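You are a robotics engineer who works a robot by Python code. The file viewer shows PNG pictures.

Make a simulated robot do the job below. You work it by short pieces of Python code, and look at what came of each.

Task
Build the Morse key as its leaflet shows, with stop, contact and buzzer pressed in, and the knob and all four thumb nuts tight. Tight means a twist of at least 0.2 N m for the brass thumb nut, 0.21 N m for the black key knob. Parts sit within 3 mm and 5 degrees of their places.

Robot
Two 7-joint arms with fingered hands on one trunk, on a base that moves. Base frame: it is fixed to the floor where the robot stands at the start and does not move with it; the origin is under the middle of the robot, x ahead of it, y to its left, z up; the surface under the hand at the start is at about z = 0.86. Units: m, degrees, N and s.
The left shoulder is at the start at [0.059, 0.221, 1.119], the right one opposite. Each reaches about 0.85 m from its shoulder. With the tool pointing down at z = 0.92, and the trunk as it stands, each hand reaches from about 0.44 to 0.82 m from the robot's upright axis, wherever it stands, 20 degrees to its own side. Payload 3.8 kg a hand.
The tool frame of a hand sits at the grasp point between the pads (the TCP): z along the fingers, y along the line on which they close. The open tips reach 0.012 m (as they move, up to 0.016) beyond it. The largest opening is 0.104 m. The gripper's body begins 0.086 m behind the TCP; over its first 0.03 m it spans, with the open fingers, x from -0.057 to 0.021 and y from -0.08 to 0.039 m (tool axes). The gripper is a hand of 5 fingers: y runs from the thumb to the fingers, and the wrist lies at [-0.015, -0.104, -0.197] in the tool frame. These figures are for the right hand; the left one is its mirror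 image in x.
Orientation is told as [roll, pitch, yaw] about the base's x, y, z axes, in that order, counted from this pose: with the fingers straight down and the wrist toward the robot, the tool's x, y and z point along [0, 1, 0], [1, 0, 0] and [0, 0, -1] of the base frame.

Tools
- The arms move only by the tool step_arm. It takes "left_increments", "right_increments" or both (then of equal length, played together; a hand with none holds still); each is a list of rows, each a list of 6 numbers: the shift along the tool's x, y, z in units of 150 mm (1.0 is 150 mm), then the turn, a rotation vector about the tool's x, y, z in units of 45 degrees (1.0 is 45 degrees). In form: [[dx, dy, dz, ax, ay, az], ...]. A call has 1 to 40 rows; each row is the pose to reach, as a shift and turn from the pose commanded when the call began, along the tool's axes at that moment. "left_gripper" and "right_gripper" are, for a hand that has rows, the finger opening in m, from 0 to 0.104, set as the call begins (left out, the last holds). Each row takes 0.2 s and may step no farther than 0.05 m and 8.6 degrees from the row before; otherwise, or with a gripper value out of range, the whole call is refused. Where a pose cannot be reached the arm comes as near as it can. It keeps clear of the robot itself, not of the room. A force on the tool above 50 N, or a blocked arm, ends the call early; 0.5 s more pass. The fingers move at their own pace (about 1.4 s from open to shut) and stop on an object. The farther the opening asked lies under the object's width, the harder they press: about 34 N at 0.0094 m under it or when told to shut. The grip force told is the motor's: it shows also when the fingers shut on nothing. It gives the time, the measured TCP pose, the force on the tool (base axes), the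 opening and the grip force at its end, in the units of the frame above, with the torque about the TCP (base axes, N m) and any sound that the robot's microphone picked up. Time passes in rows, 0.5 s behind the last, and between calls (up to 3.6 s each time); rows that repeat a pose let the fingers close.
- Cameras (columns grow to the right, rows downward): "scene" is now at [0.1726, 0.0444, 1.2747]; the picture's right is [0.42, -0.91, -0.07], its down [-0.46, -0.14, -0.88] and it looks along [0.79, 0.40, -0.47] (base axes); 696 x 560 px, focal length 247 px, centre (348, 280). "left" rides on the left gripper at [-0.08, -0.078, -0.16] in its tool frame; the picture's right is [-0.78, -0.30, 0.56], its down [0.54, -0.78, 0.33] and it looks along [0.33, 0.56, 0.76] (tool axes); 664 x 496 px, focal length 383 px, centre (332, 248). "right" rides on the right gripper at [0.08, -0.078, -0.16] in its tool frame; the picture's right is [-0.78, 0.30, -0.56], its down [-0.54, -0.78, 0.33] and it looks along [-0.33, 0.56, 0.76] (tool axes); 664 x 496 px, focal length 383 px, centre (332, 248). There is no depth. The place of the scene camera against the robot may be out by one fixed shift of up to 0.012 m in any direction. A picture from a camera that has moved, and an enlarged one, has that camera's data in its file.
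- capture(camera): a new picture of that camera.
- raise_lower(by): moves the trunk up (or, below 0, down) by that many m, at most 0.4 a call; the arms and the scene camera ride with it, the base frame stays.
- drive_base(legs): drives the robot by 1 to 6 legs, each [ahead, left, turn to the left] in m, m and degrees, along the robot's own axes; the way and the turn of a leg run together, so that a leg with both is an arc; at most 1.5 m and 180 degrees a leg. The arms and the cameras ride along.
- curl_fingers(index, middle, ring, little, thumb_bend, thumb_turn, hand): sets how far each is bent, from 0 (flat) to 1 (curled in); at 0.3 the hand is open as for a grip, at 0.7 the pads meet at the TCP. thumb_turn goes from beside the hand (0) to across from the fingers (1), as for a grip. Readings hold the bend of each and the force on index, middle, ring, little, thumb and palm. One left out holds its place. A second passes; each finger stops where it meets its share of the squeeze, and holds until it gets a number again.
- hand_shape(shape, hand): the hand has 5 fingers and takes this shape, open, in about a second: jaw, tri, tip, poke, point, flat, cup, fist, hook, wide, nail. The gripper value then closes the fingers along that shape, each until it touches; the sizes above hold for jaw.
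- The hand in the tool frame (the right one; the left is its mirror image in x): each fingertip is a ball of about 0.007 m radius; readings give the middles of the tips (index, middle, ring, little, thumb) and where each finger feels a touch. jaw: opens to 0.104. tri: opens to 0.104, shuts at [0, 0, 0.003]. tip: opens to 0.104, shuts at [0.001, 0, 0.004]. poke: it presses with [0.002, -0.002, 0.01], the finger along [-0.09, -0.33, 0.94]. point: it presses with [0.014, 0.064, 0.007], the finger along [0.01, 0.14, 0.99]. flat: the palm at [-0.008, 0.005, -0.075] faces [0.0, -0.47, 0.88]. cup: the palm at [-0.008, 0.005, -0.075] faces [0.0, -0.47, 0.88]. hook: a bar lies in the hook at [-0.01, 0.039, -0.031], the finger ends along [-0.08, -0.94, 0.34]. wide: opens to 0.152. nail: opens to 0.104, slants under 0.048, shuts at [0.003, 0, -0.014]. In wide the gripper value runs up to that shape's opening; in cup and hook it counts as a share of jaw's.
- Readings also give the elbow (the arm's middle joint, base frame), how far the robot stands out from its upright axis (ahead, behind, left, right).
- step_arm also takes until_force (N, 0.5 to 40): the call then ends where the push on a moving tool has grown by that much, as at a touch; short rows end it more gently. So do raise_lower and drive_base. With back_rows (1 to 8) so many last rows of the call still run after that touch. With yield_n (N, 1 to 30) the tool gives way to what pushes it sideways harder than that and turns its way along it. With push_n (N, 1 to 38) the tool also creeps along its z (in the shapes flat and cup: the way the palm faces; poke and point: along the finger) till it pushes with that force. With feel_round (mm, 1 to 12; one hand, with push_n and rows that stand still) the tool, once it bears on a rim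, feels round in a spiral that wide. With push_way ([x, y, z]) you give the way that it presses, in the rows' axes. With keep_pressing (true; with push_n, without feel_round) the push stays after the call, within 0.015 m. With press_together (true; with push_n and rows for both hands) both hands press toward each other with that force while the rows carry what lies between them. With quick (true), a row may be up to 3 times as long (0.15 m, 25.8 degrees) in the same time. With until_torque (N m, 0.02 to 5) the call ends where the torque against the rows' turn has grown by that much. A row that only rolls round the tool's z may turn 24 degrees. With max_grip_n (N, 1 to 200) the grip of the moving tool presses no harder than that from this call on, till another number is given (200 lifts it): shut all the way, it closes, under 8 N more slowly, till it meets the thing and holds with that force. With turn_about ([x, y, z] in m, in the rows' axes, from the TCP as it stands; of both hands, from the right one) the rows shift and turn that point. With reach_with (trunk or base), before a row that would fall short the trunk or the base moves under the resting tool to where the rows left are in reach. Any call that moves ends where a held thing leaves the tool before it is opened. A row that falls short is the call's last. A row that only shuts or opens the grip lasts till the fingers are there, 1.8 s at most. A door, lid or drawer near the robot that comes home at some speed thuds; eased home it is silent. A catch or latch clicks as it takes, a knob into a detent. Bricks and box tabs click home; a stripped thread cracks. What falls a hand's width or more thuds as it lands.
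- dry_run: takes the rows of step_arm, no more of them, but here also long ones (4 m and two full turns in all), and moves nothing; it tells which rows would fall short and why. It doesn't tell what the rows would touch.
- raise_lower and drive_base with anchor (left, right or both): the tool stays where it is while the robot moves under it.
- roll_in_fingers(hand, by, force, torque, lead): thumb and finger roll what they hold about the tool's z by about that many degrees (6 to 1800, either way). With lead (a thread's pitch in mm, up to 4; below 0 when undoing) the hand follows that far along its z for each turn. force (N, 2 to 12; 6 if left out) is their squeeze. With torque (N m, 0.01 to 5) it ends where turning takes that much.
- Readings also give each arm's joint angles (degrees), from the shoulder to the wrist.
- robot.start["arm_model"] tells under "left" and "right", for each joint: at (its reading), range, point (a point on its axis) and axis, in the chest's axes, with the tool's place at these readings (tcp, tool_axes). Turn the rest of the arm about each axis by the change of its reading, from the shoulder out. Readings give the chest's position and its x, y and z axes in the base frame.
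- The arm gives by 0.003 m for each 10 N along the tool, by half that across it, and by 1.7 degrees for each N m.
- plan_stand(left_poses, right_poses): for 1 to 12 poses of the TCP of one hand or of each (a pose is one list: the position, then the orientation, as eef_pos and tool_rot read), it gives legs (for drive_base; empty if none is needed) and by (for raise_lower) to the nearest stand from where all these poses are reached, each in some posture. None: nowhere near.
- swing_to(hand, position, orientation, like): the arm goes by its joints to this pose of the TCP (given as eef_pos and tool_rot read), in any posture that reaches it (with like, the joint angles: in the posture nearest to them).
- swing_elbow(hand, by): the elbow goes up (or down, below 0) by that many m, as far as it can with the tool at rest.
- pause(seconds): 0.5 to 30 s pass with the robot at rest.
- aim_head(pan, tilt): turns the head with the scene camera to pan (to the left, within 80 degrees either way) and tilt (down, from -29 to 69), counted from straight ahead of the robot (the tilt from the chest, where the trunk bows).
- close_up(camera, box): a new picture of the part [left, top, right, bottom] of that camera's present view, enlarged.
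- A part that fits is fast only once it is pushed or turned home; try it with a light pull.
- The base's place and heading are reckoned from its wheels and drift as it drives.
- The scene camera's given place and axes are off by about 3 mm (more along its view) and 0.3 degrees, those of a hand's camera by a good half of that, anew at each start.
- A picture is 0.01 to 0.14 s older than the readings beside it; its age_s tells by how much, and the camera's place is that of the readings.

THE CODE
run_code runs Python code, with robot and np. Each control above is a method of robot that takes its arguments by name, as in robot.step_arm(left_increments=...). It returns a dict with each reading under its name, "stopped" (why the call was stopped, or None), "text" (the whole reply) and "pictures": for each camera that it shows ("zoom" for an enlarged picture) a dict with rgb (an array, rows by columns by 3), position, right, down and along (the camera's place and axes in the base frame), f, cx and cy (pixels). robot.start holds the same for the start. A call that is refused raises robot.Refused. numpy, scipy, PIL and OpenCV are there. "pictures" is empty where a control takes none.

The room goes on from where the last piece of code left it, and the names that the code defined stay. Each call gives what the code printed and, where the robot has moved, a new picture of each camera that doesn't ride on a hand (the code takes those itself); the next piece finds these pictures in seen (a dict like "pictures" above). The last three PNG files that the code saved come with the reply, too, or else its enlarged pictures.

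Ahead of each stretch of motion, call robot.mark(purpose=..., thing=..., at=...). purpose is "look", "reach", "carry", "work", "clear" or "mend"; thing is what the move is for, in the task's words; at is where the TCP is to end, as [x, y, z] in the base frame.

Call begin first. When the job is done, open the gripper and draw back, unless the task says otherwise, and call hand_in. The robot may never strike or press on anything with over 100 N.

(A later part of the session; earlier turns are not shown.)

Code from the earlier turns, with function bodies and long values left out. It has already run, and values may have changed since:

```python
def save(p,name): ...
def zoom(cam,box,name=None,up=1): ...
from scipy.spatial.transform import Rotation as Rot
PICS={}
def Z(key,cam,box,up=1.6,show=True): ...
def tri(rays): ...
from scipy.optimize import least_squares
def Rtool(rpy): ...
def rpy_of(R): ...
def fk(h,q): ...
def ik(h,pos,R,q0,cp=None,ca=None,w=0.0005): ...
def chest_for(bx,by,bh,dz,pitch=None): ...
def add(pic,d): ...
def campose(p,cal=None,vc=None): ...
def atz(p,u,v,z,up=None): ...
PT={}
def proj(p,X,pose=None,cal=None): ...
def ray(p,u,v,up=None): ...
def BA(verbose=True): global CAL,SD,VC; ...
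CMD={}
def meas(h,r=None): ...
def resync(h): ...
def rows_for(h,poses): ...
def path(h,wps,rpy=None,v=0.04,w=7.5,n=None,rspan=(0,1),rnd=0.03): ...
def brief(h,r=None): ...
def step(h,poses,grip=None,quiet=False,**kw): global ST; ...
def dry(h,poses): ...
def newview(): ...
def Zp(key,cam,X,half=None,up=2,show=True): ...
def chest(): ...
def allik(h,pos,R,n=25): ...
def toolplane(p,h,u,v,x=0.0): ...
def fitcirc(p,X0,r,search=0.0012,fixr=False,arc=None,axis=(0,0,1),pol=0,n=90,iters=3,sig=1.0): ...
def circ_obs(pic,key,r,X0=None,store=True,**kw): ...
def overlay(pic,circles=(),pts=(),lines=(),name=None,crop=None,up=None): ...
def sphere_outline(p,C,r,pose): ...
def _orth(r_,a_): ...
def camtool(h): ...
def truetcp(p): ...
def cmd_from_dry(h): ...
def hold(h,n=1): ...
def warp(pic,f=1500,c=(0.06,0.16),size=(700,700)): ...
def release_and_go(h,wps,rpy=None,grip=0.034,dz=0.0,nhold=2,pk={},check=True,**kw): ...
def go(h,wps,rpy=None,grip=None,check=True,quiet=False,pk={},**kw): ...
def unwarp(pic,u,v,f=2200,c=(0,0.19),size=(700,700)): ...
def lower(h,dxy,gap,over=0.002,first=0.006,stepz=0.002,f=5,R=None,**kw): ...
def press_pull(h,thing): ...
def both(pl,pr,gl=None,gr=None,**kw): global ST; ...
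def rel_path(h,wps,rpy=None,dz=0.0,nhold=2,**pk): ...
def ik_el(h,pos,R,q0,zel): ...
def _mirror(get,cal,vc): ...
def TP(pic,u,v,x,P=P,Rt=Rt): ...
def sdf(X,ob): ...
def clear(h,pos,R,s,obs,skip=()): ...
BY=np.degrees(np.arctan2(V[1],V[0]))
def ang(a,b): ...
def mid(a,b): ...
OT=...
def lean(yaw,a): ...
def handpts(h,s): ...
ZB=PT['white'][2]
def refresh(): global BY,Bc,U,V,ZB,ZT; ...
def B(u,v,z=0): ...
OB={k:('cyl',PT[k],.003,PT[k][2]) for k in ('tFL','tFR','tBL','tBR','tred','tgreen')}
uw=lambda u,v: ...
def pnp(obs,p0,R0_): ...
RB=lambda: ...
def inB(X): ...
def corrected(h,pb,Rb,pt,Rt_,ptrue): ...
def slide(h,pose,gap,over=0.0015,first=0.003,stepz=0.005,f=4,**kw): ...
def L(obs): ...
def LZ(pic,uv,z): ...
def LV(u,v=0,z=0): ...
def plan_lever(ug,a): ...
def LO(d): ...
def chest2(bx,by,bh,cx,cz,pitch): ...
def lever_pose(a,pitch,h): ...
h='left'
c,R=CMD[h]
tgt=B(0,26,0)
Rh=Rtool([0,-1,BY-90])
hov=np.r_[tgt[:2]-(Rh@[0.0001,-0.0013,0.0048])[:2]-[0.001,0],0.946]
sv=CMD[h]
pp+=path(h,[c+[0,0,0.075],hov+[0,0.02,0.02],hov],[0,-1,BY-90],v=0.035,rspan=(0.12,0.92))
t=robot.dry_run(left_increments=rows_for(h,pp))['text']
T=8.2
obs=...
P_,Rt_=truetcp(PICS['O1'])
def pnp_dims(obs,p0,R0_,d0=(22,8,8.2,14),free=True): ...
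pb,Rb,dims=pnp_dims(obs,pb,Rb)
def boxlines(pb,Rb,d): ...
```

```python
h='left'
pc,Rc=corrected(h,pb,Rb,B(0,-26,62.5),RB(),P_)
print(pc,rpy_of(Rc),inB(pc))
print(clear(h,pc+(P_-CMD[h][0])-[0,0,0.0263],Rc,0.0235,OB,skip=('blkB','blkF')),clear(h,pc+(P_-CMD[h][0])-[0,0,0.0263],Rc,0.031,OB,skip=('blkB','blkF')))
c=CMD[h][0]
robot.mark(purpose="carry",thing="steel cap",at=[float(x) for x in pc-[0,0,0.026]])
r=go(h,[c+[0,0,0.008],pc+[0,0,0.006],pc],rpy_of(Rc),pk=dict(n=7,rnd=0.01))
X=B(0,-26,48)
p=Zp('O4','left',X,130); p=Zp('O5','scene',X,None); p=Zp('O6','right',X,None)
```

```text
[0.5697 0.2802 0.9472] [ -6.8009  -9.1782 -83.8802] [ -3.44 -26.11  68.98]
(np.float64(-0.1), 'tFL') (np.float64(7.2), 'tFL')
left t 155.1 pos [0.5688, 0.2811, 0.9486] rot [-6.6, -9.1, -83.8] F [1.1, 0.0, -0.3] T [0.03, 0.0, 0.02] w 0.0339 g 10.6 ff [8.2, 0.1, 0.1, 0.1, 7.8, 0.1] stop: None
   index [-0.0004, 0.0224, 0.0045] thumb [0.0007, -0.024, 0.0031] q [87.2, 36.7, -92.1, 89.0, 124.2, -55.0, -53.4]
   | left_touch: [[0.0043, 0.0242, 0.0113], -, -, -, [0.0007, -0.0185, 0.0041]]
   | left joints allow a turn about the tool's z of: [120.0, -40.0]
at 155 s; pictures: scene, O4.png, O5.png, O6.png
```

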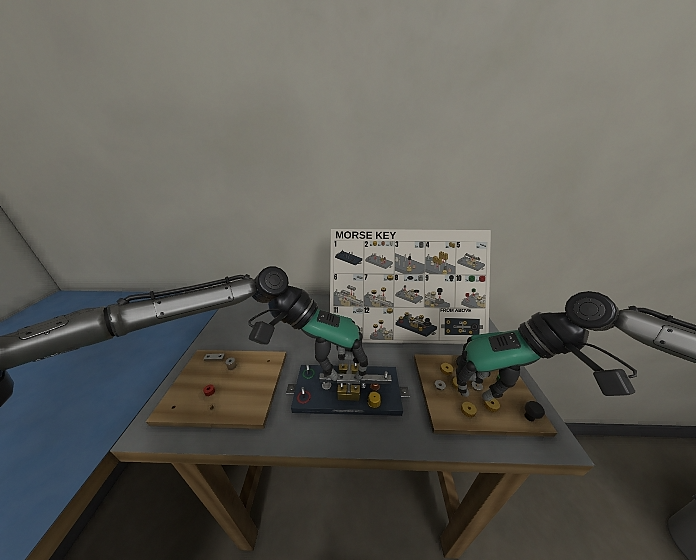

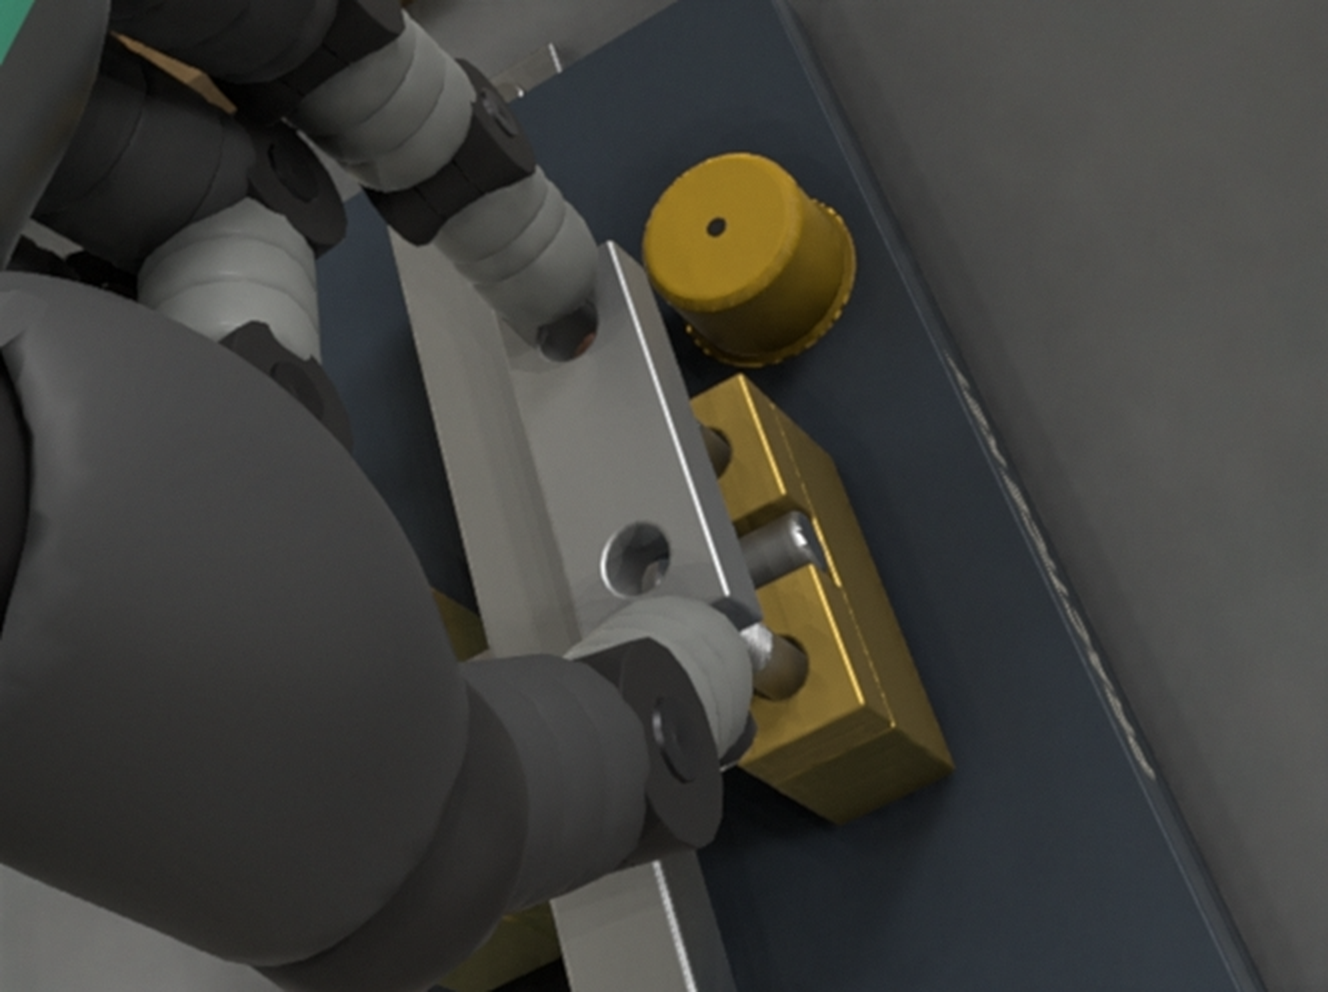

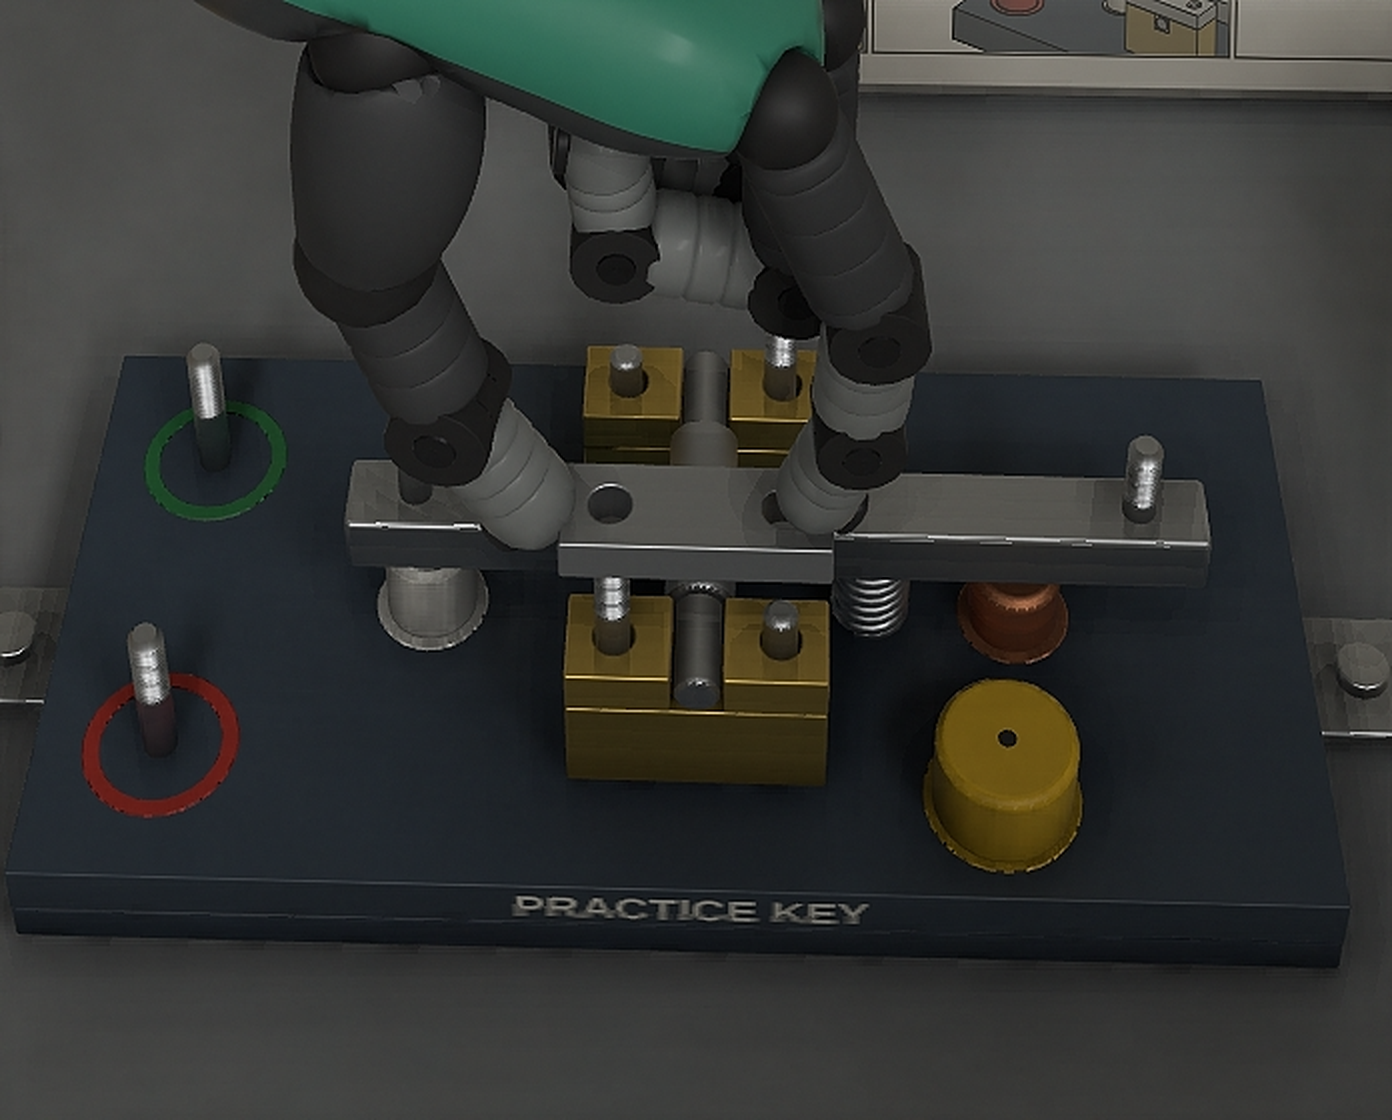

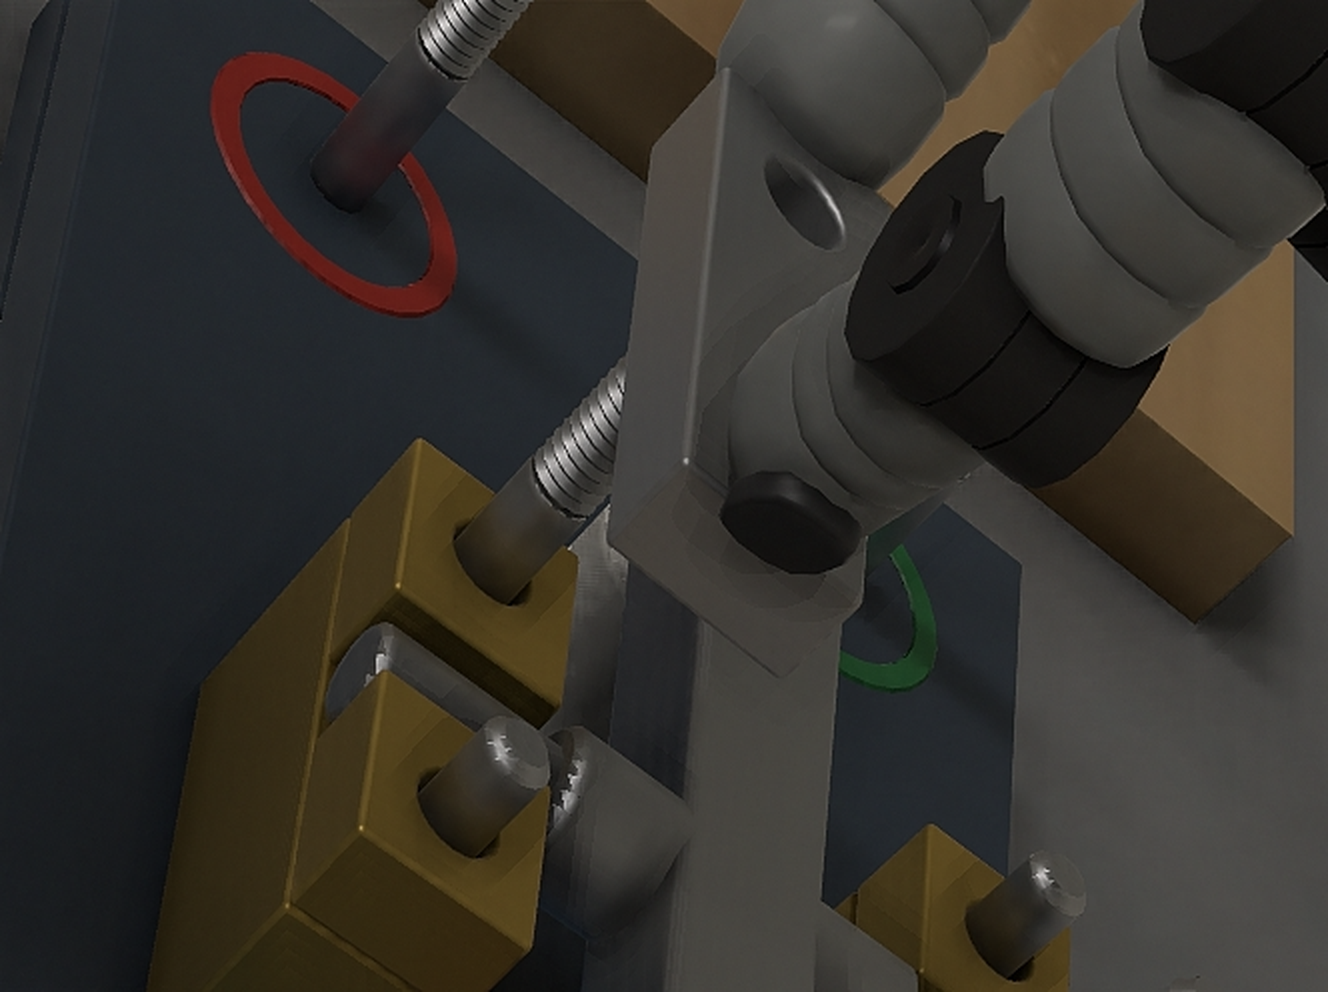

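```python
add('O4',dict(buzz2=(716,227)))
add('O5',dict(tFR=(780,613),tBL=(626,357),tred=(146,635),tgreen=(203,355),buzz2=(1007,738),red=(161,745),green=(216,461)))
add('O6',dict(tBL=(1057,881),tFR=(516,751)))
BA(False); refresh()
obs={'O4':[((22,-8,0),(611,243)),((-22,-8,0),(729,597)),((22,-8,-T),(645,268)),((-22,-8,-T),(761,617)),((-14,0,0),(635,559)),((14,0,0),(568,331))],
     'O5':[((-22,-8,0),(560,543)),((22,-8,0),(833,549)),((-22,-8,-T),(560,574)),((22,-8,-T),(831,581)),((-14,0,0),(610,504))],
     'O6':[((-22,-8,0),(727,69)),((22,-8,0),(686,461)),((-22,-8,-T),(652,151)),((22,-8,-T),(609,542)),((-14,0,0),(806,203)),((22,8,-T),(782,677)),((22,8,0),(862,597))]}
pb,Rb,dims=pnp_dims(obs,B(0,-26,62),RB())
print('cap',inB(pb),'rot in board',np.degrees(Rot.from_matrix(RB().T@Rb).as_rotvec()))
P_,Rt_=truetcp(PICS['O4']); print('tcp',inB(P_),'off',P_-CMD['left'][0],'cap in tool',Rt_.T@(pb-P_))
for s in (-1,1): print('hole bottom',inB(pb+Rb@[s*0.014,0,-0.008]))
print({k:inB(PT[k]) for k in ('tFL','tFR','tBL','tBR')})
```

```text
res mm [0.46 0.34 0.66 0.25 0.05 0.31 0.18 0.25 0.07 0.06 0.12 0.28 0.24 0.11 0.23 0.36 0.07 0.16] dims [21.6679  7.7173  7.4921 13.9473]
cap [ -0.   -26.92  63.11] rot in board [-0.2345 -0.594  -0.631 ]
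tcp [ -2.64 -25.63  70.04] off [ 0.0006 -0.0008  0.001 ] cap in tool [-0.0004  0.0015  0.0074]
hole bottom [-13.92 -26.8   54.96]
hole bottom [ 14.08 -27.11  55.25]
{'tFL': array([-14.03, -25.98,  50.51]), 'tFR': array([ 13.9 , -25.88,  34.93]), 'tBL': array([-13.88,  25.95,  35.  ]), 'tBR': array([14.01, 25.91, 50.55])}
at 155 s; pictures: none, as the robot has not moved
```

```python
h='left'
pose=corrected(h,pb,Rb,B(-0.06,-25.93,inB(pb)[2]),RB(),P_); print(pose[0]-CMD[h][0],rpy_of(pose[1]))
r=slide(h,pose,0.0270,over=0.001,first=0.003,stepz=0.004,f=2.5)
X=B(0,-26,36)
p=Zp('O7','left',X,130); p=Zp('O8','scene',X,None); p=Zp('O9','right',X,None)
```

```text
[0.0009 0.0001 0.    ] [ -6.57    -8.5817 -83.2848]
seat cmd z 0.9202
left t 157.7 pos [0.5714, 0.2791, 0.9198] rot [-6.7, -8.6, -83.1] F [0.3, 0.3, 0.2] T [0.01, 0.0, -0.02] w 0.0344 g 9.8 ff [8.7, 0.0, 0.0, 0.0, 8.3, 0.0] stop: stopped in row 9 (left hand): the force on the tool changed by as much as was asked; the commanded pose now lies on the row's line, as far along as the tool got
   index [-0.0004, 0.0224, 0.0045] thumb [0.0003, -0.0252, 0.0026] q [84.4, 35.7, -92.5, 87.4, 122.6, -53.5, -54.5]
   | left_touch: [[0.004, 0.024, 0.011], -, -, -, [0.0, -0.0189, 0.0039]]
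   | left joints allow a turn about the tool's z of: [120.0, -30.0]
   | stopped in row 9 (left hand): the force on the tool changed by as much as was asked; the commanded pose now lies on the row's line, as far along as the tool got
cmd [0.5704 0.2801 0.9206]
at 158 s; pictures: scene, O7.png, O8.png, O9.png
```

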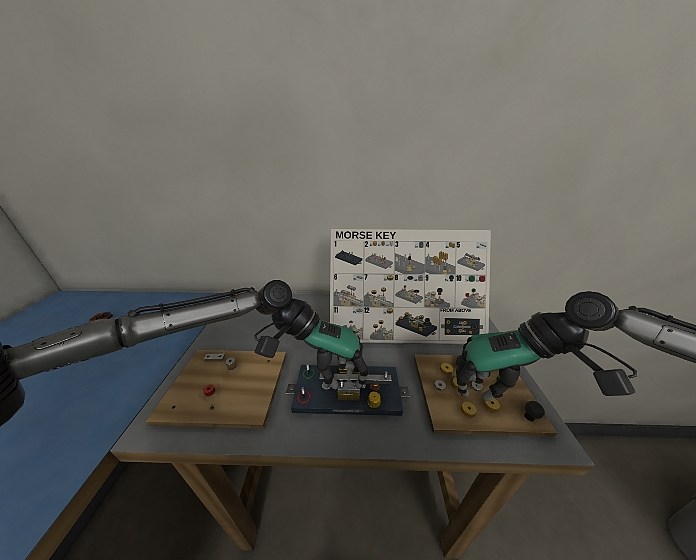

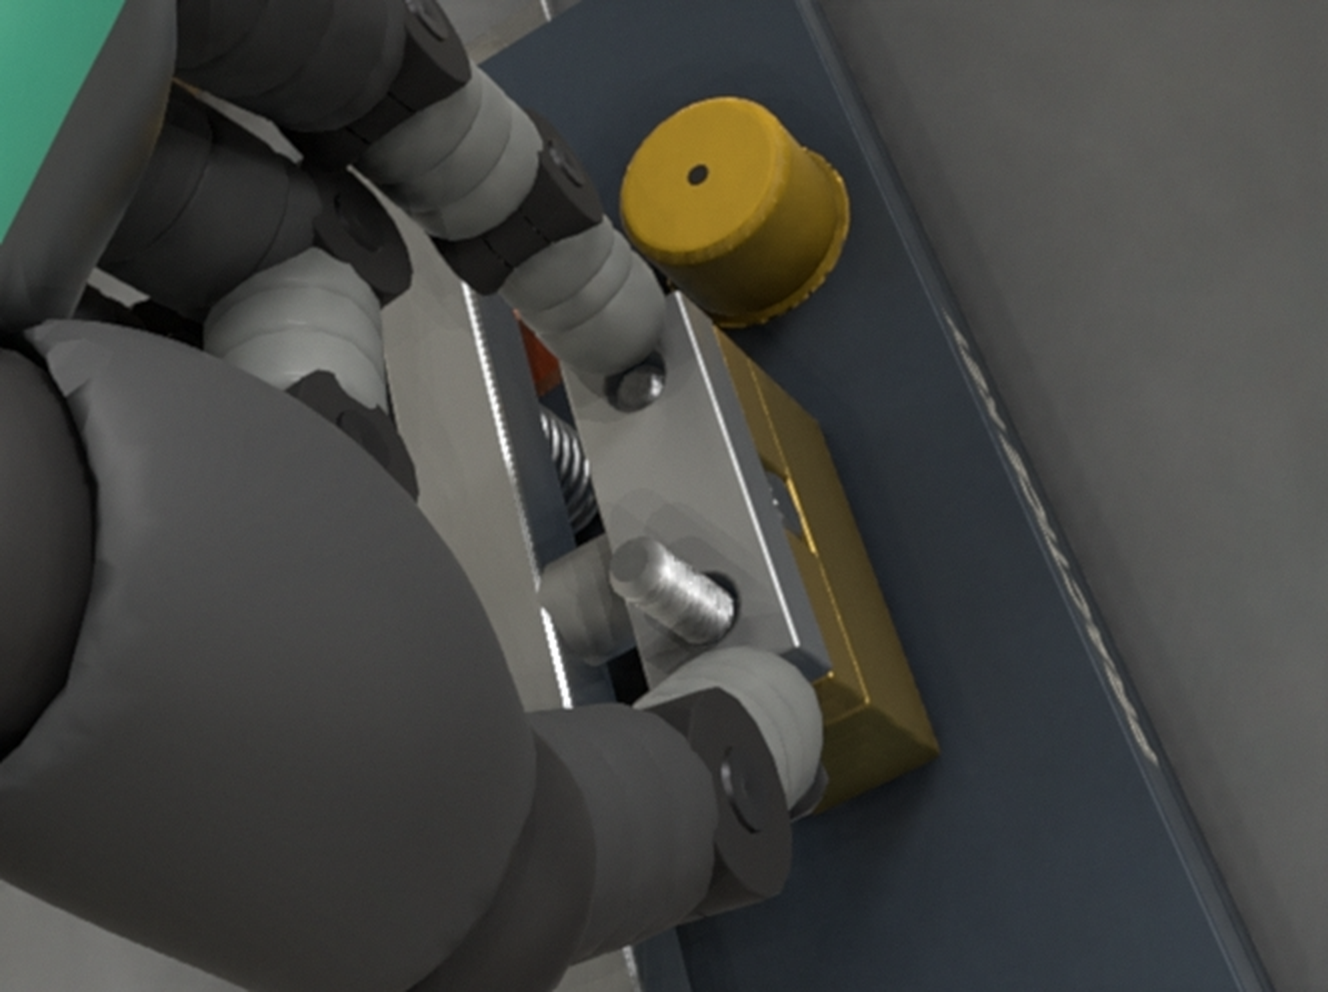

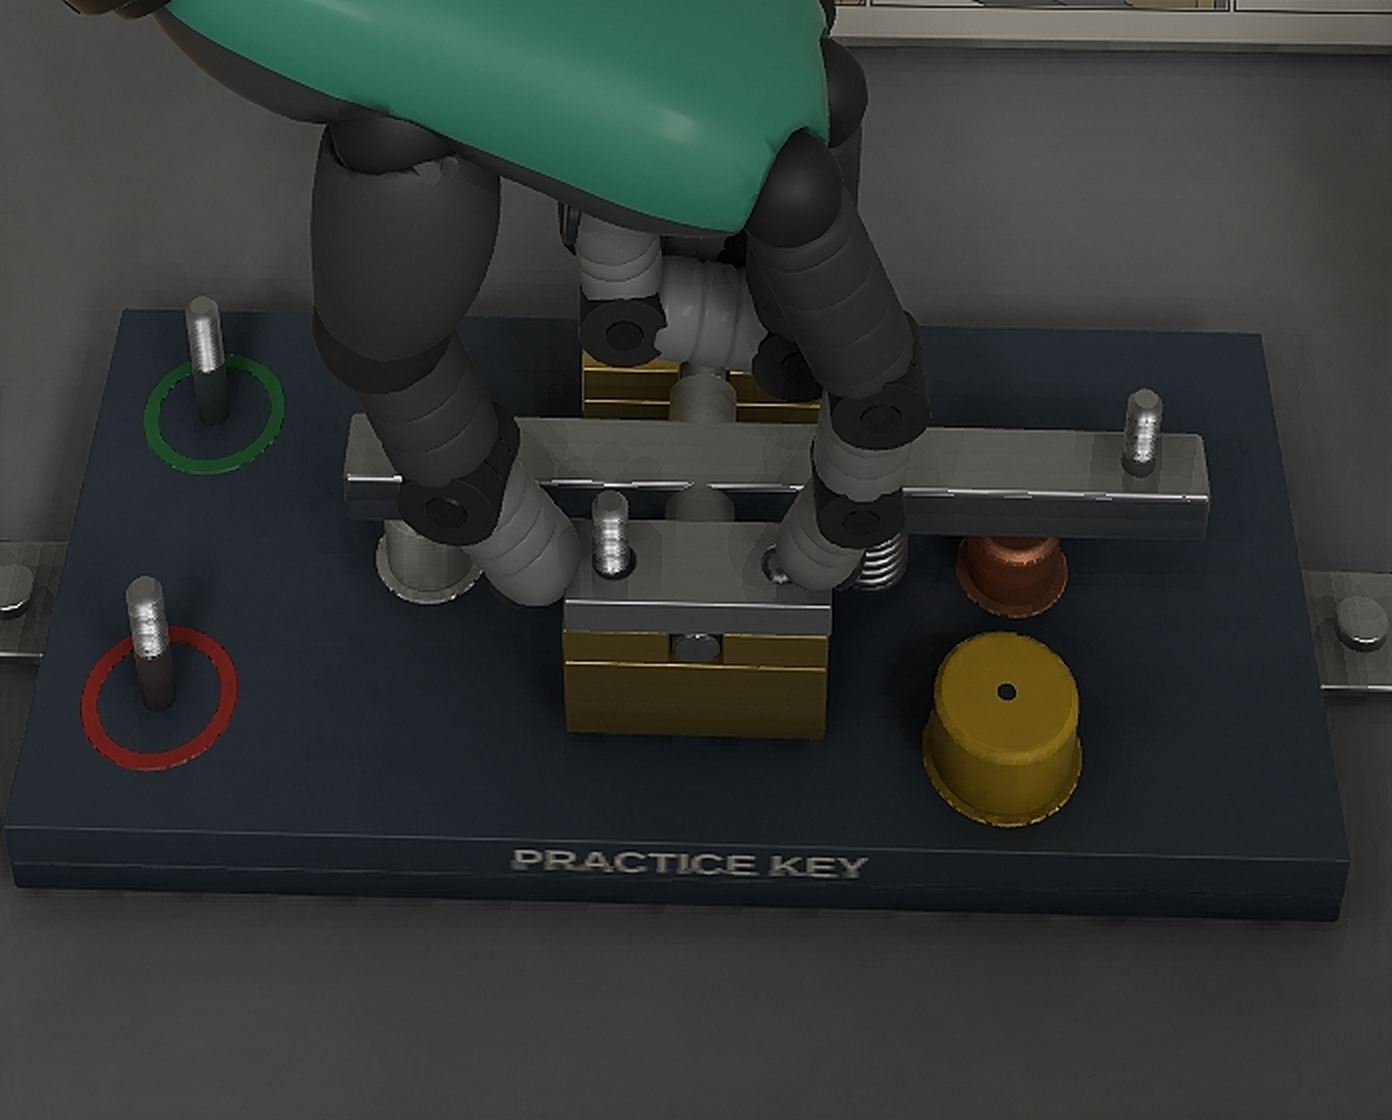

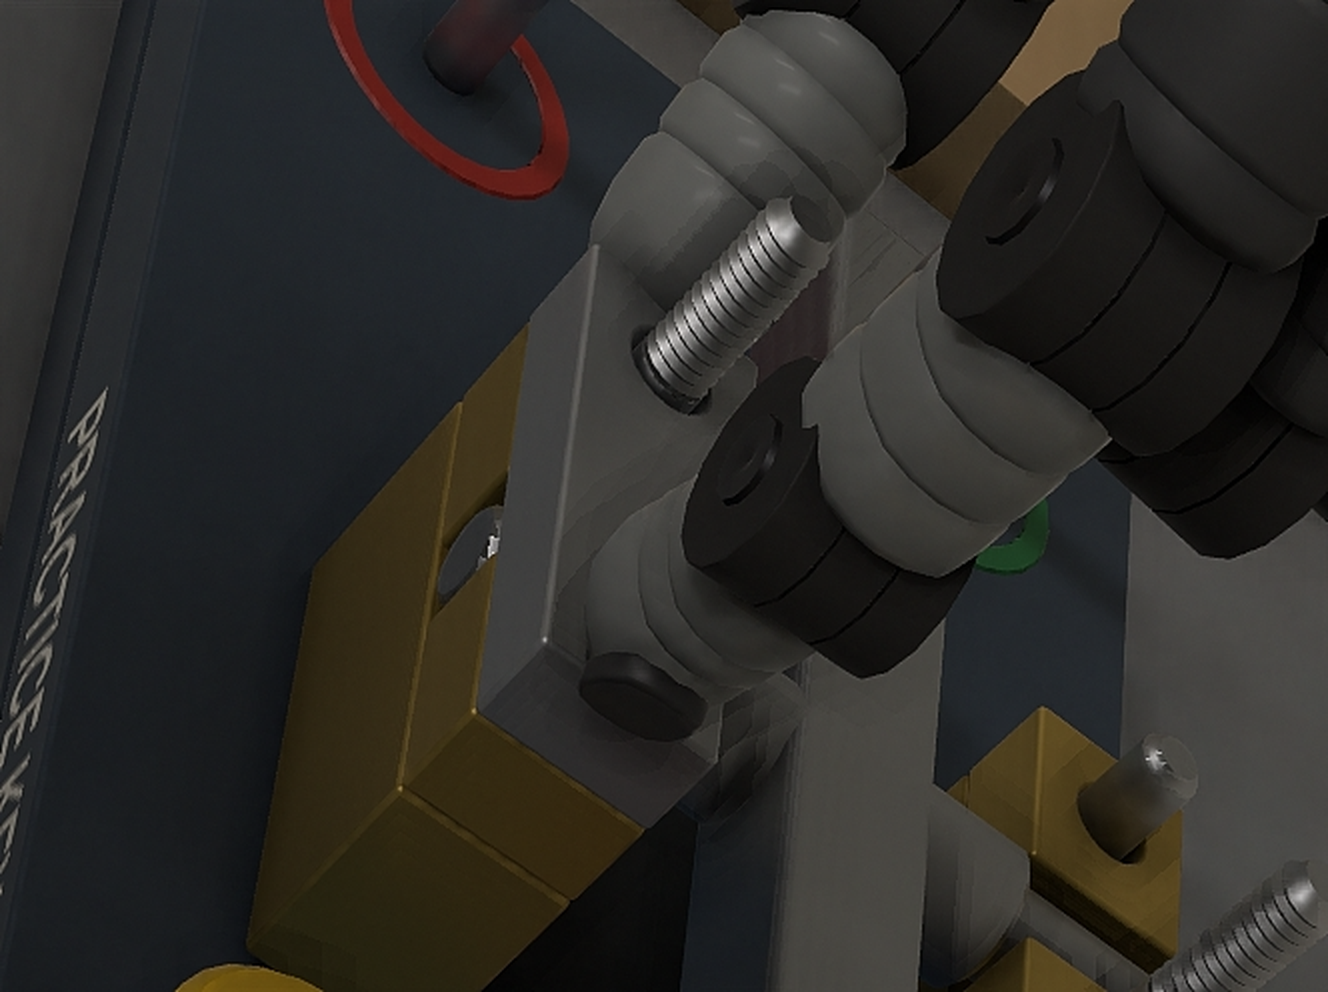

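```python
h='left'
print(OT.keys())
cap2=(PT['cap2a']+PT['cap2b'])/2; a2=ang('cap2a','cap2b'); print(cap2,a2)
R2=Rtool([0,0.5,a2])
print(clear(h,np.r_[cap2[:2],0.886],R2,0.033,{'weight':('cyl',PT['weight'],0.01,PT['weight'][2]),'rcol':('cyl',PT['rcol'],0.01,PT['rcol'][2])}))
c=CMD[h][0]
hov=np.r_[cap2[:2]-[0.001,0],0.912]
robot.mark(purpose="clear",thing="steel cap",at=[float(x) for x in c+[0,0,0.045]])
pp=rel_path(h,[c+[0,0,0.05],hov+[0,-0.04,0.055],hov],[0,0.5,a2],nhold=2,v=0.045,rspan=(0.1,0.8))
t=robot.dry_run(left_increments=rows_for(h,pp))['text']; print(t[:100],len(pp))
print([round(float(np.linalg.norm(b[0]-a[0])),3) for a,b in zip(pp[:-1],pp[1:])])
```

```text
dict_keys(['wpeg', 'rcol', 'weight', 'spring', 'blk1', 'blk2', 'cap1', 'cap2'])
[0.6249 0.6127 0.8825] -78.70806838928081
(np.float64(10.8), 'weight')
every row is in reach
left fingertips at the last pose, as now bent (base frame): [[0.628, 0.59, 0.9 15
[0.0, 0.006, 0.017, 0.026, 0.039, 0.044, 0.044, 0.044, 0.044, 0.044, 0.039, 0.028, 0.017, 0.006]
at 158 s; pictures: scene
```

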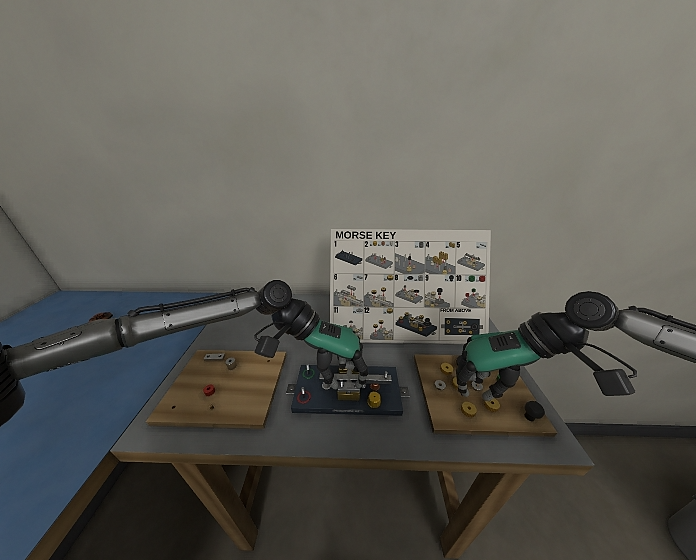

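```python
r=step(h,pp,grip=0.051)
robot.mark(purpose="reach",thing="steel cap",at=[float(x) for x in np.r_[hov[:2],0.885]])
p=Zp('P1','left',cap2,120); p=Zp('P2','scene',B(0,0,25),None)
```

```text
left t 162.1 pos [0.6238, 0.6135, 0.9101] rot [0.0, 0.4, -78.7] F [-0.2, -0.3, -0.9] T [0.02, -0.02, 0.02] w 0.0511 g 0.0 ff [0.0, 0.0, 0.1, 0.0, 0.0, 0.0] stop: None
   index [0.0001, 0.0316, 0.0039] thumb [0.0004, -0.0328, 0.0035] q [84.3, 47.8, -88.2, 51.9, 125.3, -78.5, -90.1]
   | left joints allow a turn about the tool's z of: [20.0, -240.0]
at 162 s; pictures: scene, P1.png, P2.png
```

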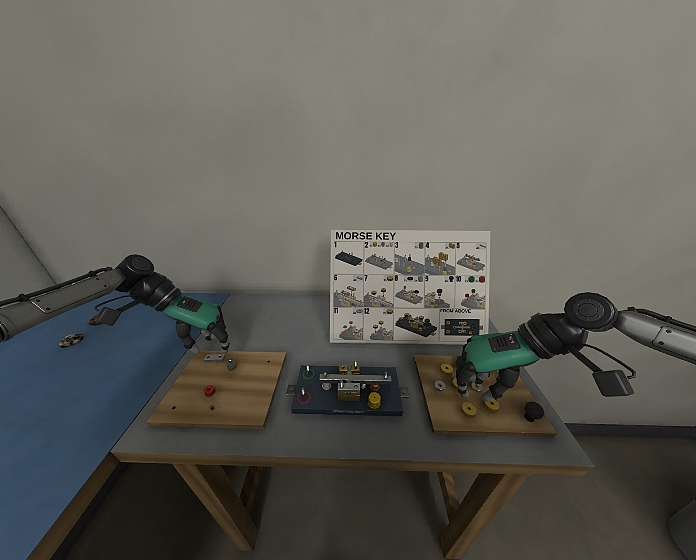

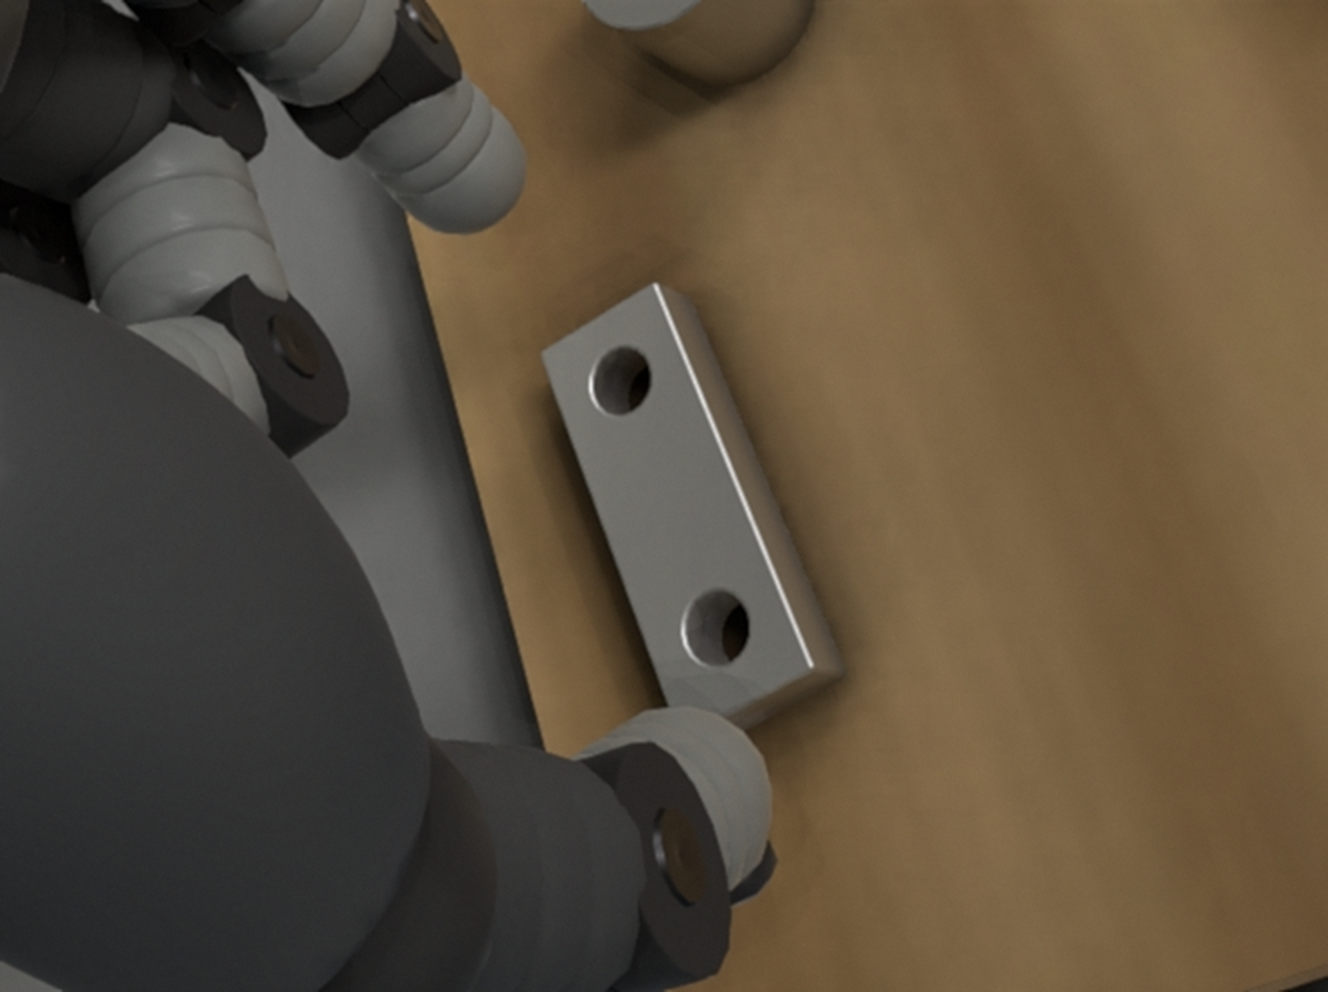

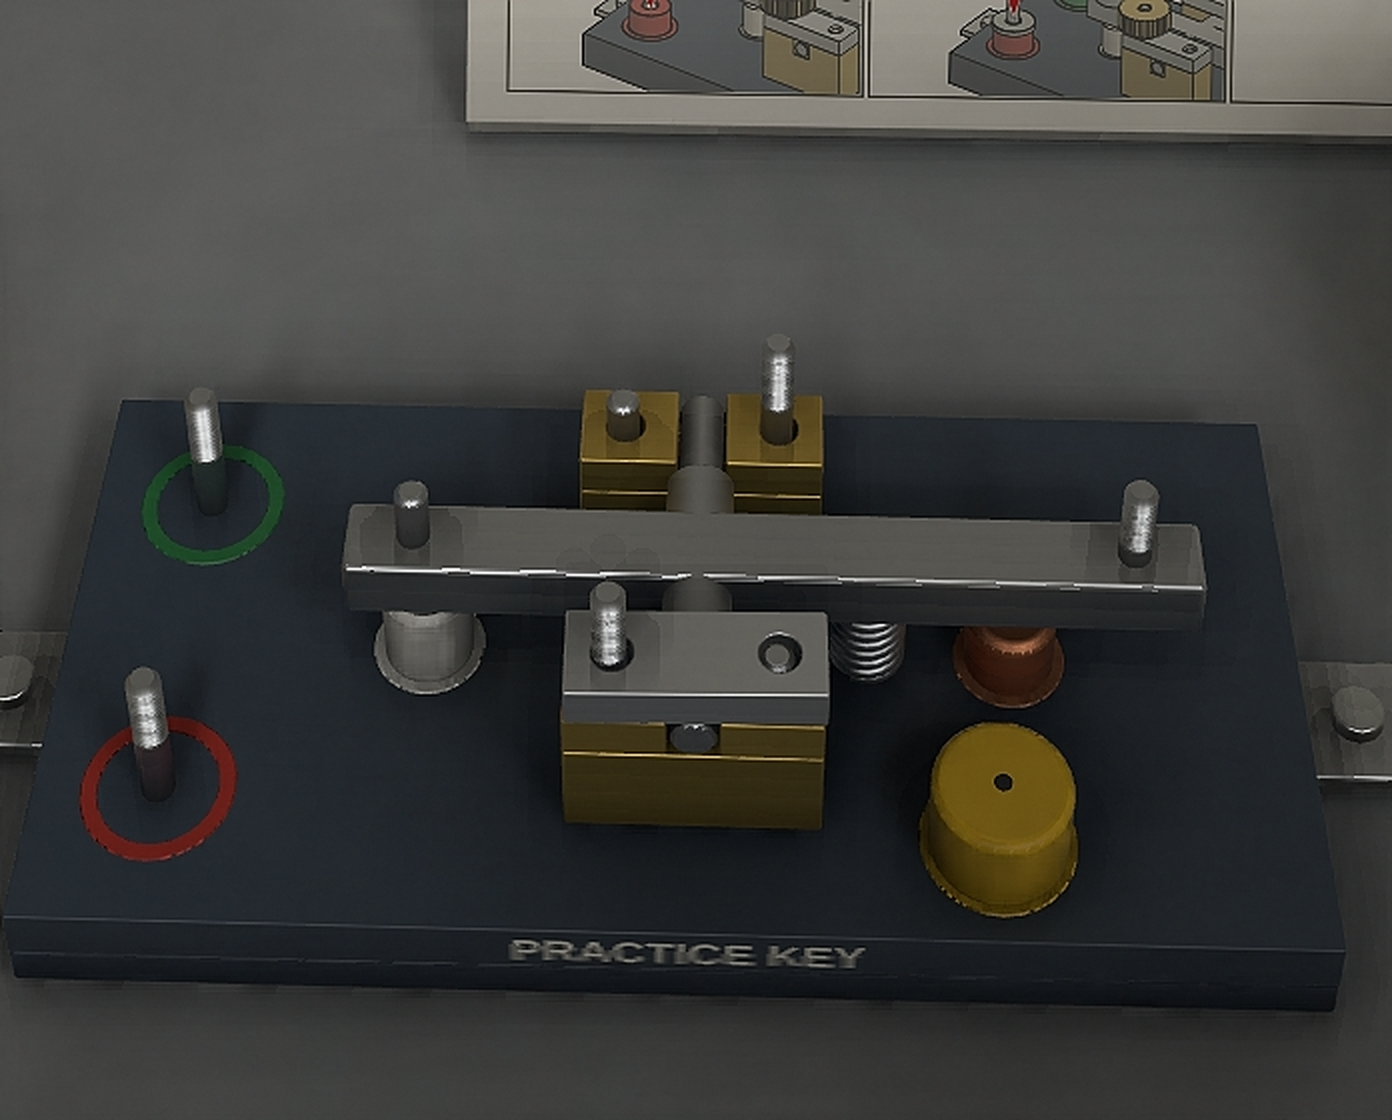

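```python
add('P1',dict(cap2a=(715,627),cap2b=(620,380)))
BA(False); refresh()
h='left'; cap2=(PT['cap2a']+PT['cap2b'])/2; a2=ang('cap2a','cap2b')
P_,Rt_=truetcp(PICS['P1']); print('off',P_-CMD[h][0],'cap in tool',Rt_.T@(cap2-P_),a2,rpy_of(Rt_))
R2=Rtool([0,0.6,a2+(rpy_of(CMD[h][1])[2]-rpy_of(Rt_)[2])])
d=cap2-R2@[0,-0.0007,0.004]-P_; print('shift',d)
c=CMD[h][0]; xy=c[:2]+d[:2]; zs=c[2]+d[2]; print('z for centres level with the top edge',zs)
zz=[c[2]-0.005,c[2]-0.011,c[2]-0.017,zs+0.004,zs+0.001,zs-0.001,zs-0.003,zs-0.005]
r=step(h,[(np.r_[xy,z],R2) for z in zz],until_force=7)
if r['stopped']: CMD[h]=(CMD[h][0],R2); CMD[h]=(cmd_from_dry(h),R2); print(CMD[h][0])
p=Zp('P3','left',cap2,110)
P_,Rt_=truetcp(p); print('off',P_-CMD[h][0],'cap in tool',Rt_.T@(cap2-P_),rpy_of(Rt_))
```

```text
off [-0.0002 -0.0007 -0.0011] cap in tool [ 0.0014 -0.0003  0.0284] -78.77273199966918 [  0.0125   0.3945 -78.7724]
shift [ 0.0014  0.     -0.0244]
z for centres level with the top edge 0.8875947994117629
left t 164.2 pos [0.6253, 0.6129, 0.8859] rot [0.1, 0.2, -78.7] F [-1.2, 0.7, 5.1] T [-0.21, -0.01, -0.06] w 0.0507 g 0.1 ff [5.3, 0.0, 0.0, 0.1, 0.2, 0.0] stop: None
   index [0.0001, 0.0316, 0.0039] thumb [0.0004, -0.0328, 0.0035] q [81.3, 45.3, -87.3, 47.8, 125.4, -77.6, -93.0]
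   | left_touch: [[-0.0037, 0.0346, 0.0124], -, -, -, -]
   | left joints allow a turn about the tool's z of: [20.0, -230.0]
off [ 0.0012 -0.0014  0.0034] cap in tool [-0.0013 -0.0017  0.0035] [  0.0618   0.0693 -78.723 ]
at 164 s; pictures: scene, P3.png
```

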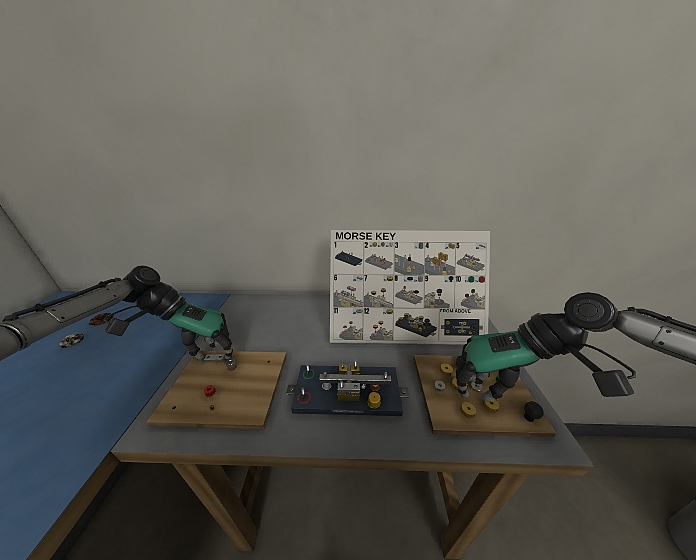

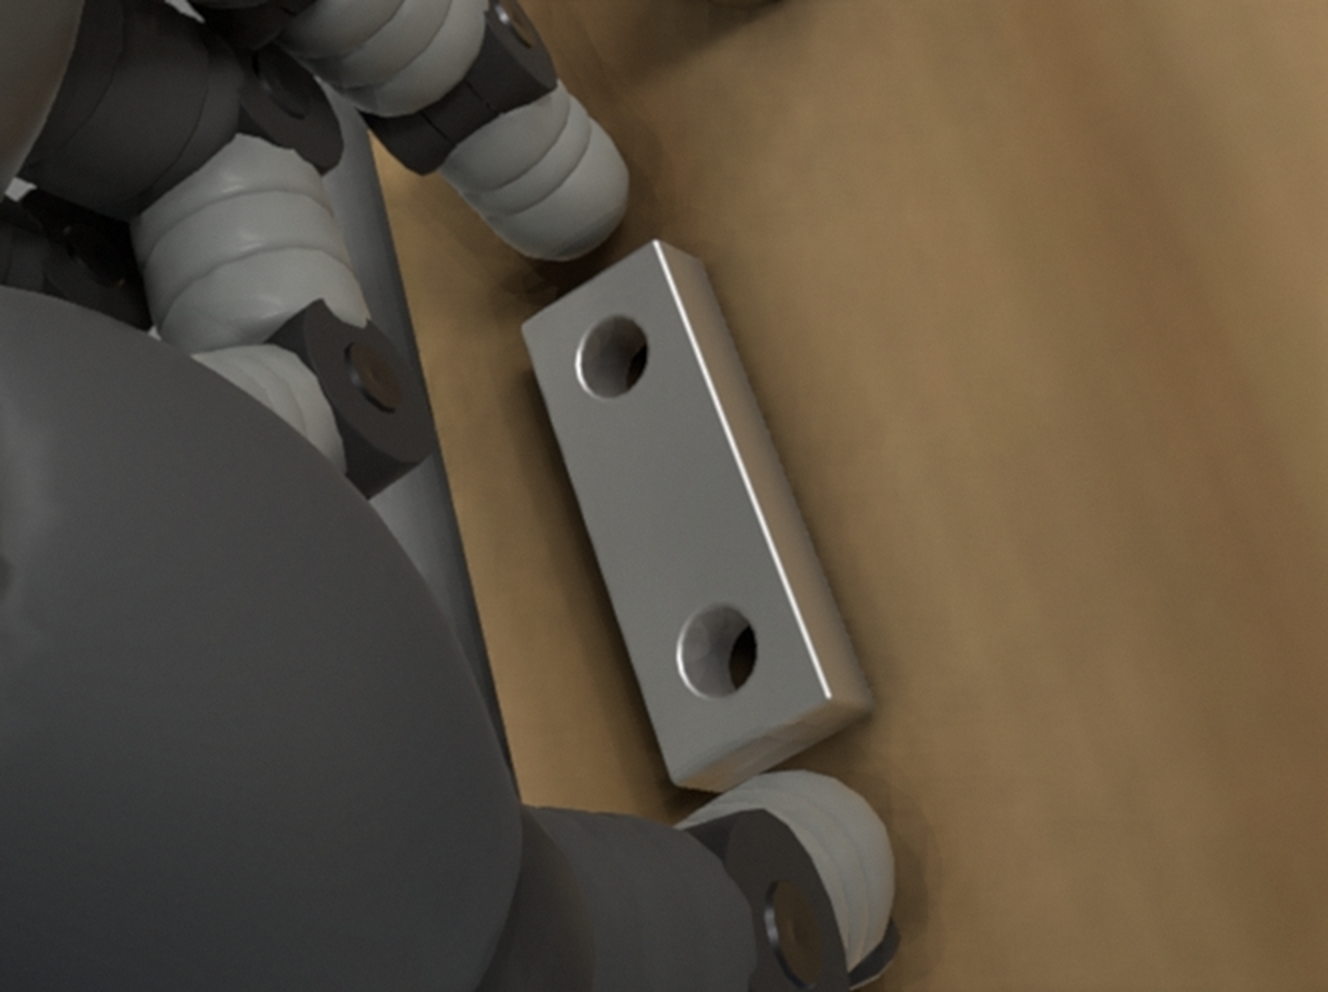

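```python
h='left'; c,R=CMD[h]; y=rpy_of(R)[2]
R=Rtool([0,0.0,y])
r=step(h,[(c+[-0.0005,0.0003,0.0006],R)],quiet=True); print(r['left_finger forces'],r['left_wrist_force'])
r=step(h,hold(h),grip=0.03,max_grip_n=7)
c=CMD[h][0]
tgt=B(0,26,0)
robot.mark(purpose="carry",thing="steel cap",at=[float(x) for x in np.r_[tgt[:2],0.918]])
r=step(h,[(c+[0,0,0.003],R),(c+[0,0,0.006],R),(c+[0,0,0.010],R)])
p=Zp('P4','left',cap2+[0,0,0.007],110)
```

```text
[5.1, 0.1, 0.1, 0.0, 0.1, 0.1] [-0.3, 0.5, 6.0]
left t 165.8 pos [0.6262, 0.6139, 0.8859] rot [0.1, 0.1, -78.7] F [-0.4, 0.0, 4.2] T [0.03, 0.04, 0.01] w 0.0401 g 6.7 ff [5.3, 0.0, 0.0, 0.1, 5.4, 0.1] stop: None
   index [-0.0005, 0.0277, 0.004] thumb [0.0002, -0.0283, 0.0031] q [81.3, 45.4, -87.2, 47.8, 125.4, -77.7, -93.1]
   | left_mean force: [-0.43, 0.19, 4.9]
   | left_touch: [[-0.0015, 0.0248, 0.0064], -, -, -, [-0.0013, -0.0264, 0.007]]
   | right_mean force: [-0.05, -0.3, -0.12]
   | left joints allow a turn about the tool's z of: [20.0, -230.0]
left t 166.9 pos [0.6258, 0.6146, 0.8928] rot [0.1, 0.1, -78.9] F [-0.5, -0.2, -0.1] T [0.01, 0.02, -0.02] w 0.0391 g 7.3 ff [6.2, 0.0, 0.0, 0.0, 6.0, 0.1] stop: None
   index [-0.0005, 0.0277, 0.004] thumb [-0.0002, -0.0273, 0.0033] q [81.9, 46.2, -86.9, 49.1, 125.0, -78.1, -92.2]
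   | left_touch: [[0.0006, 0.0215, 0.004], -, -, -, [-0.0007, -0.0217, 0.0038]]
   | left joints allow a turn about the tool's z of: [20.0, -230.0]
at 167 s; pictures: scene, P4.png
```

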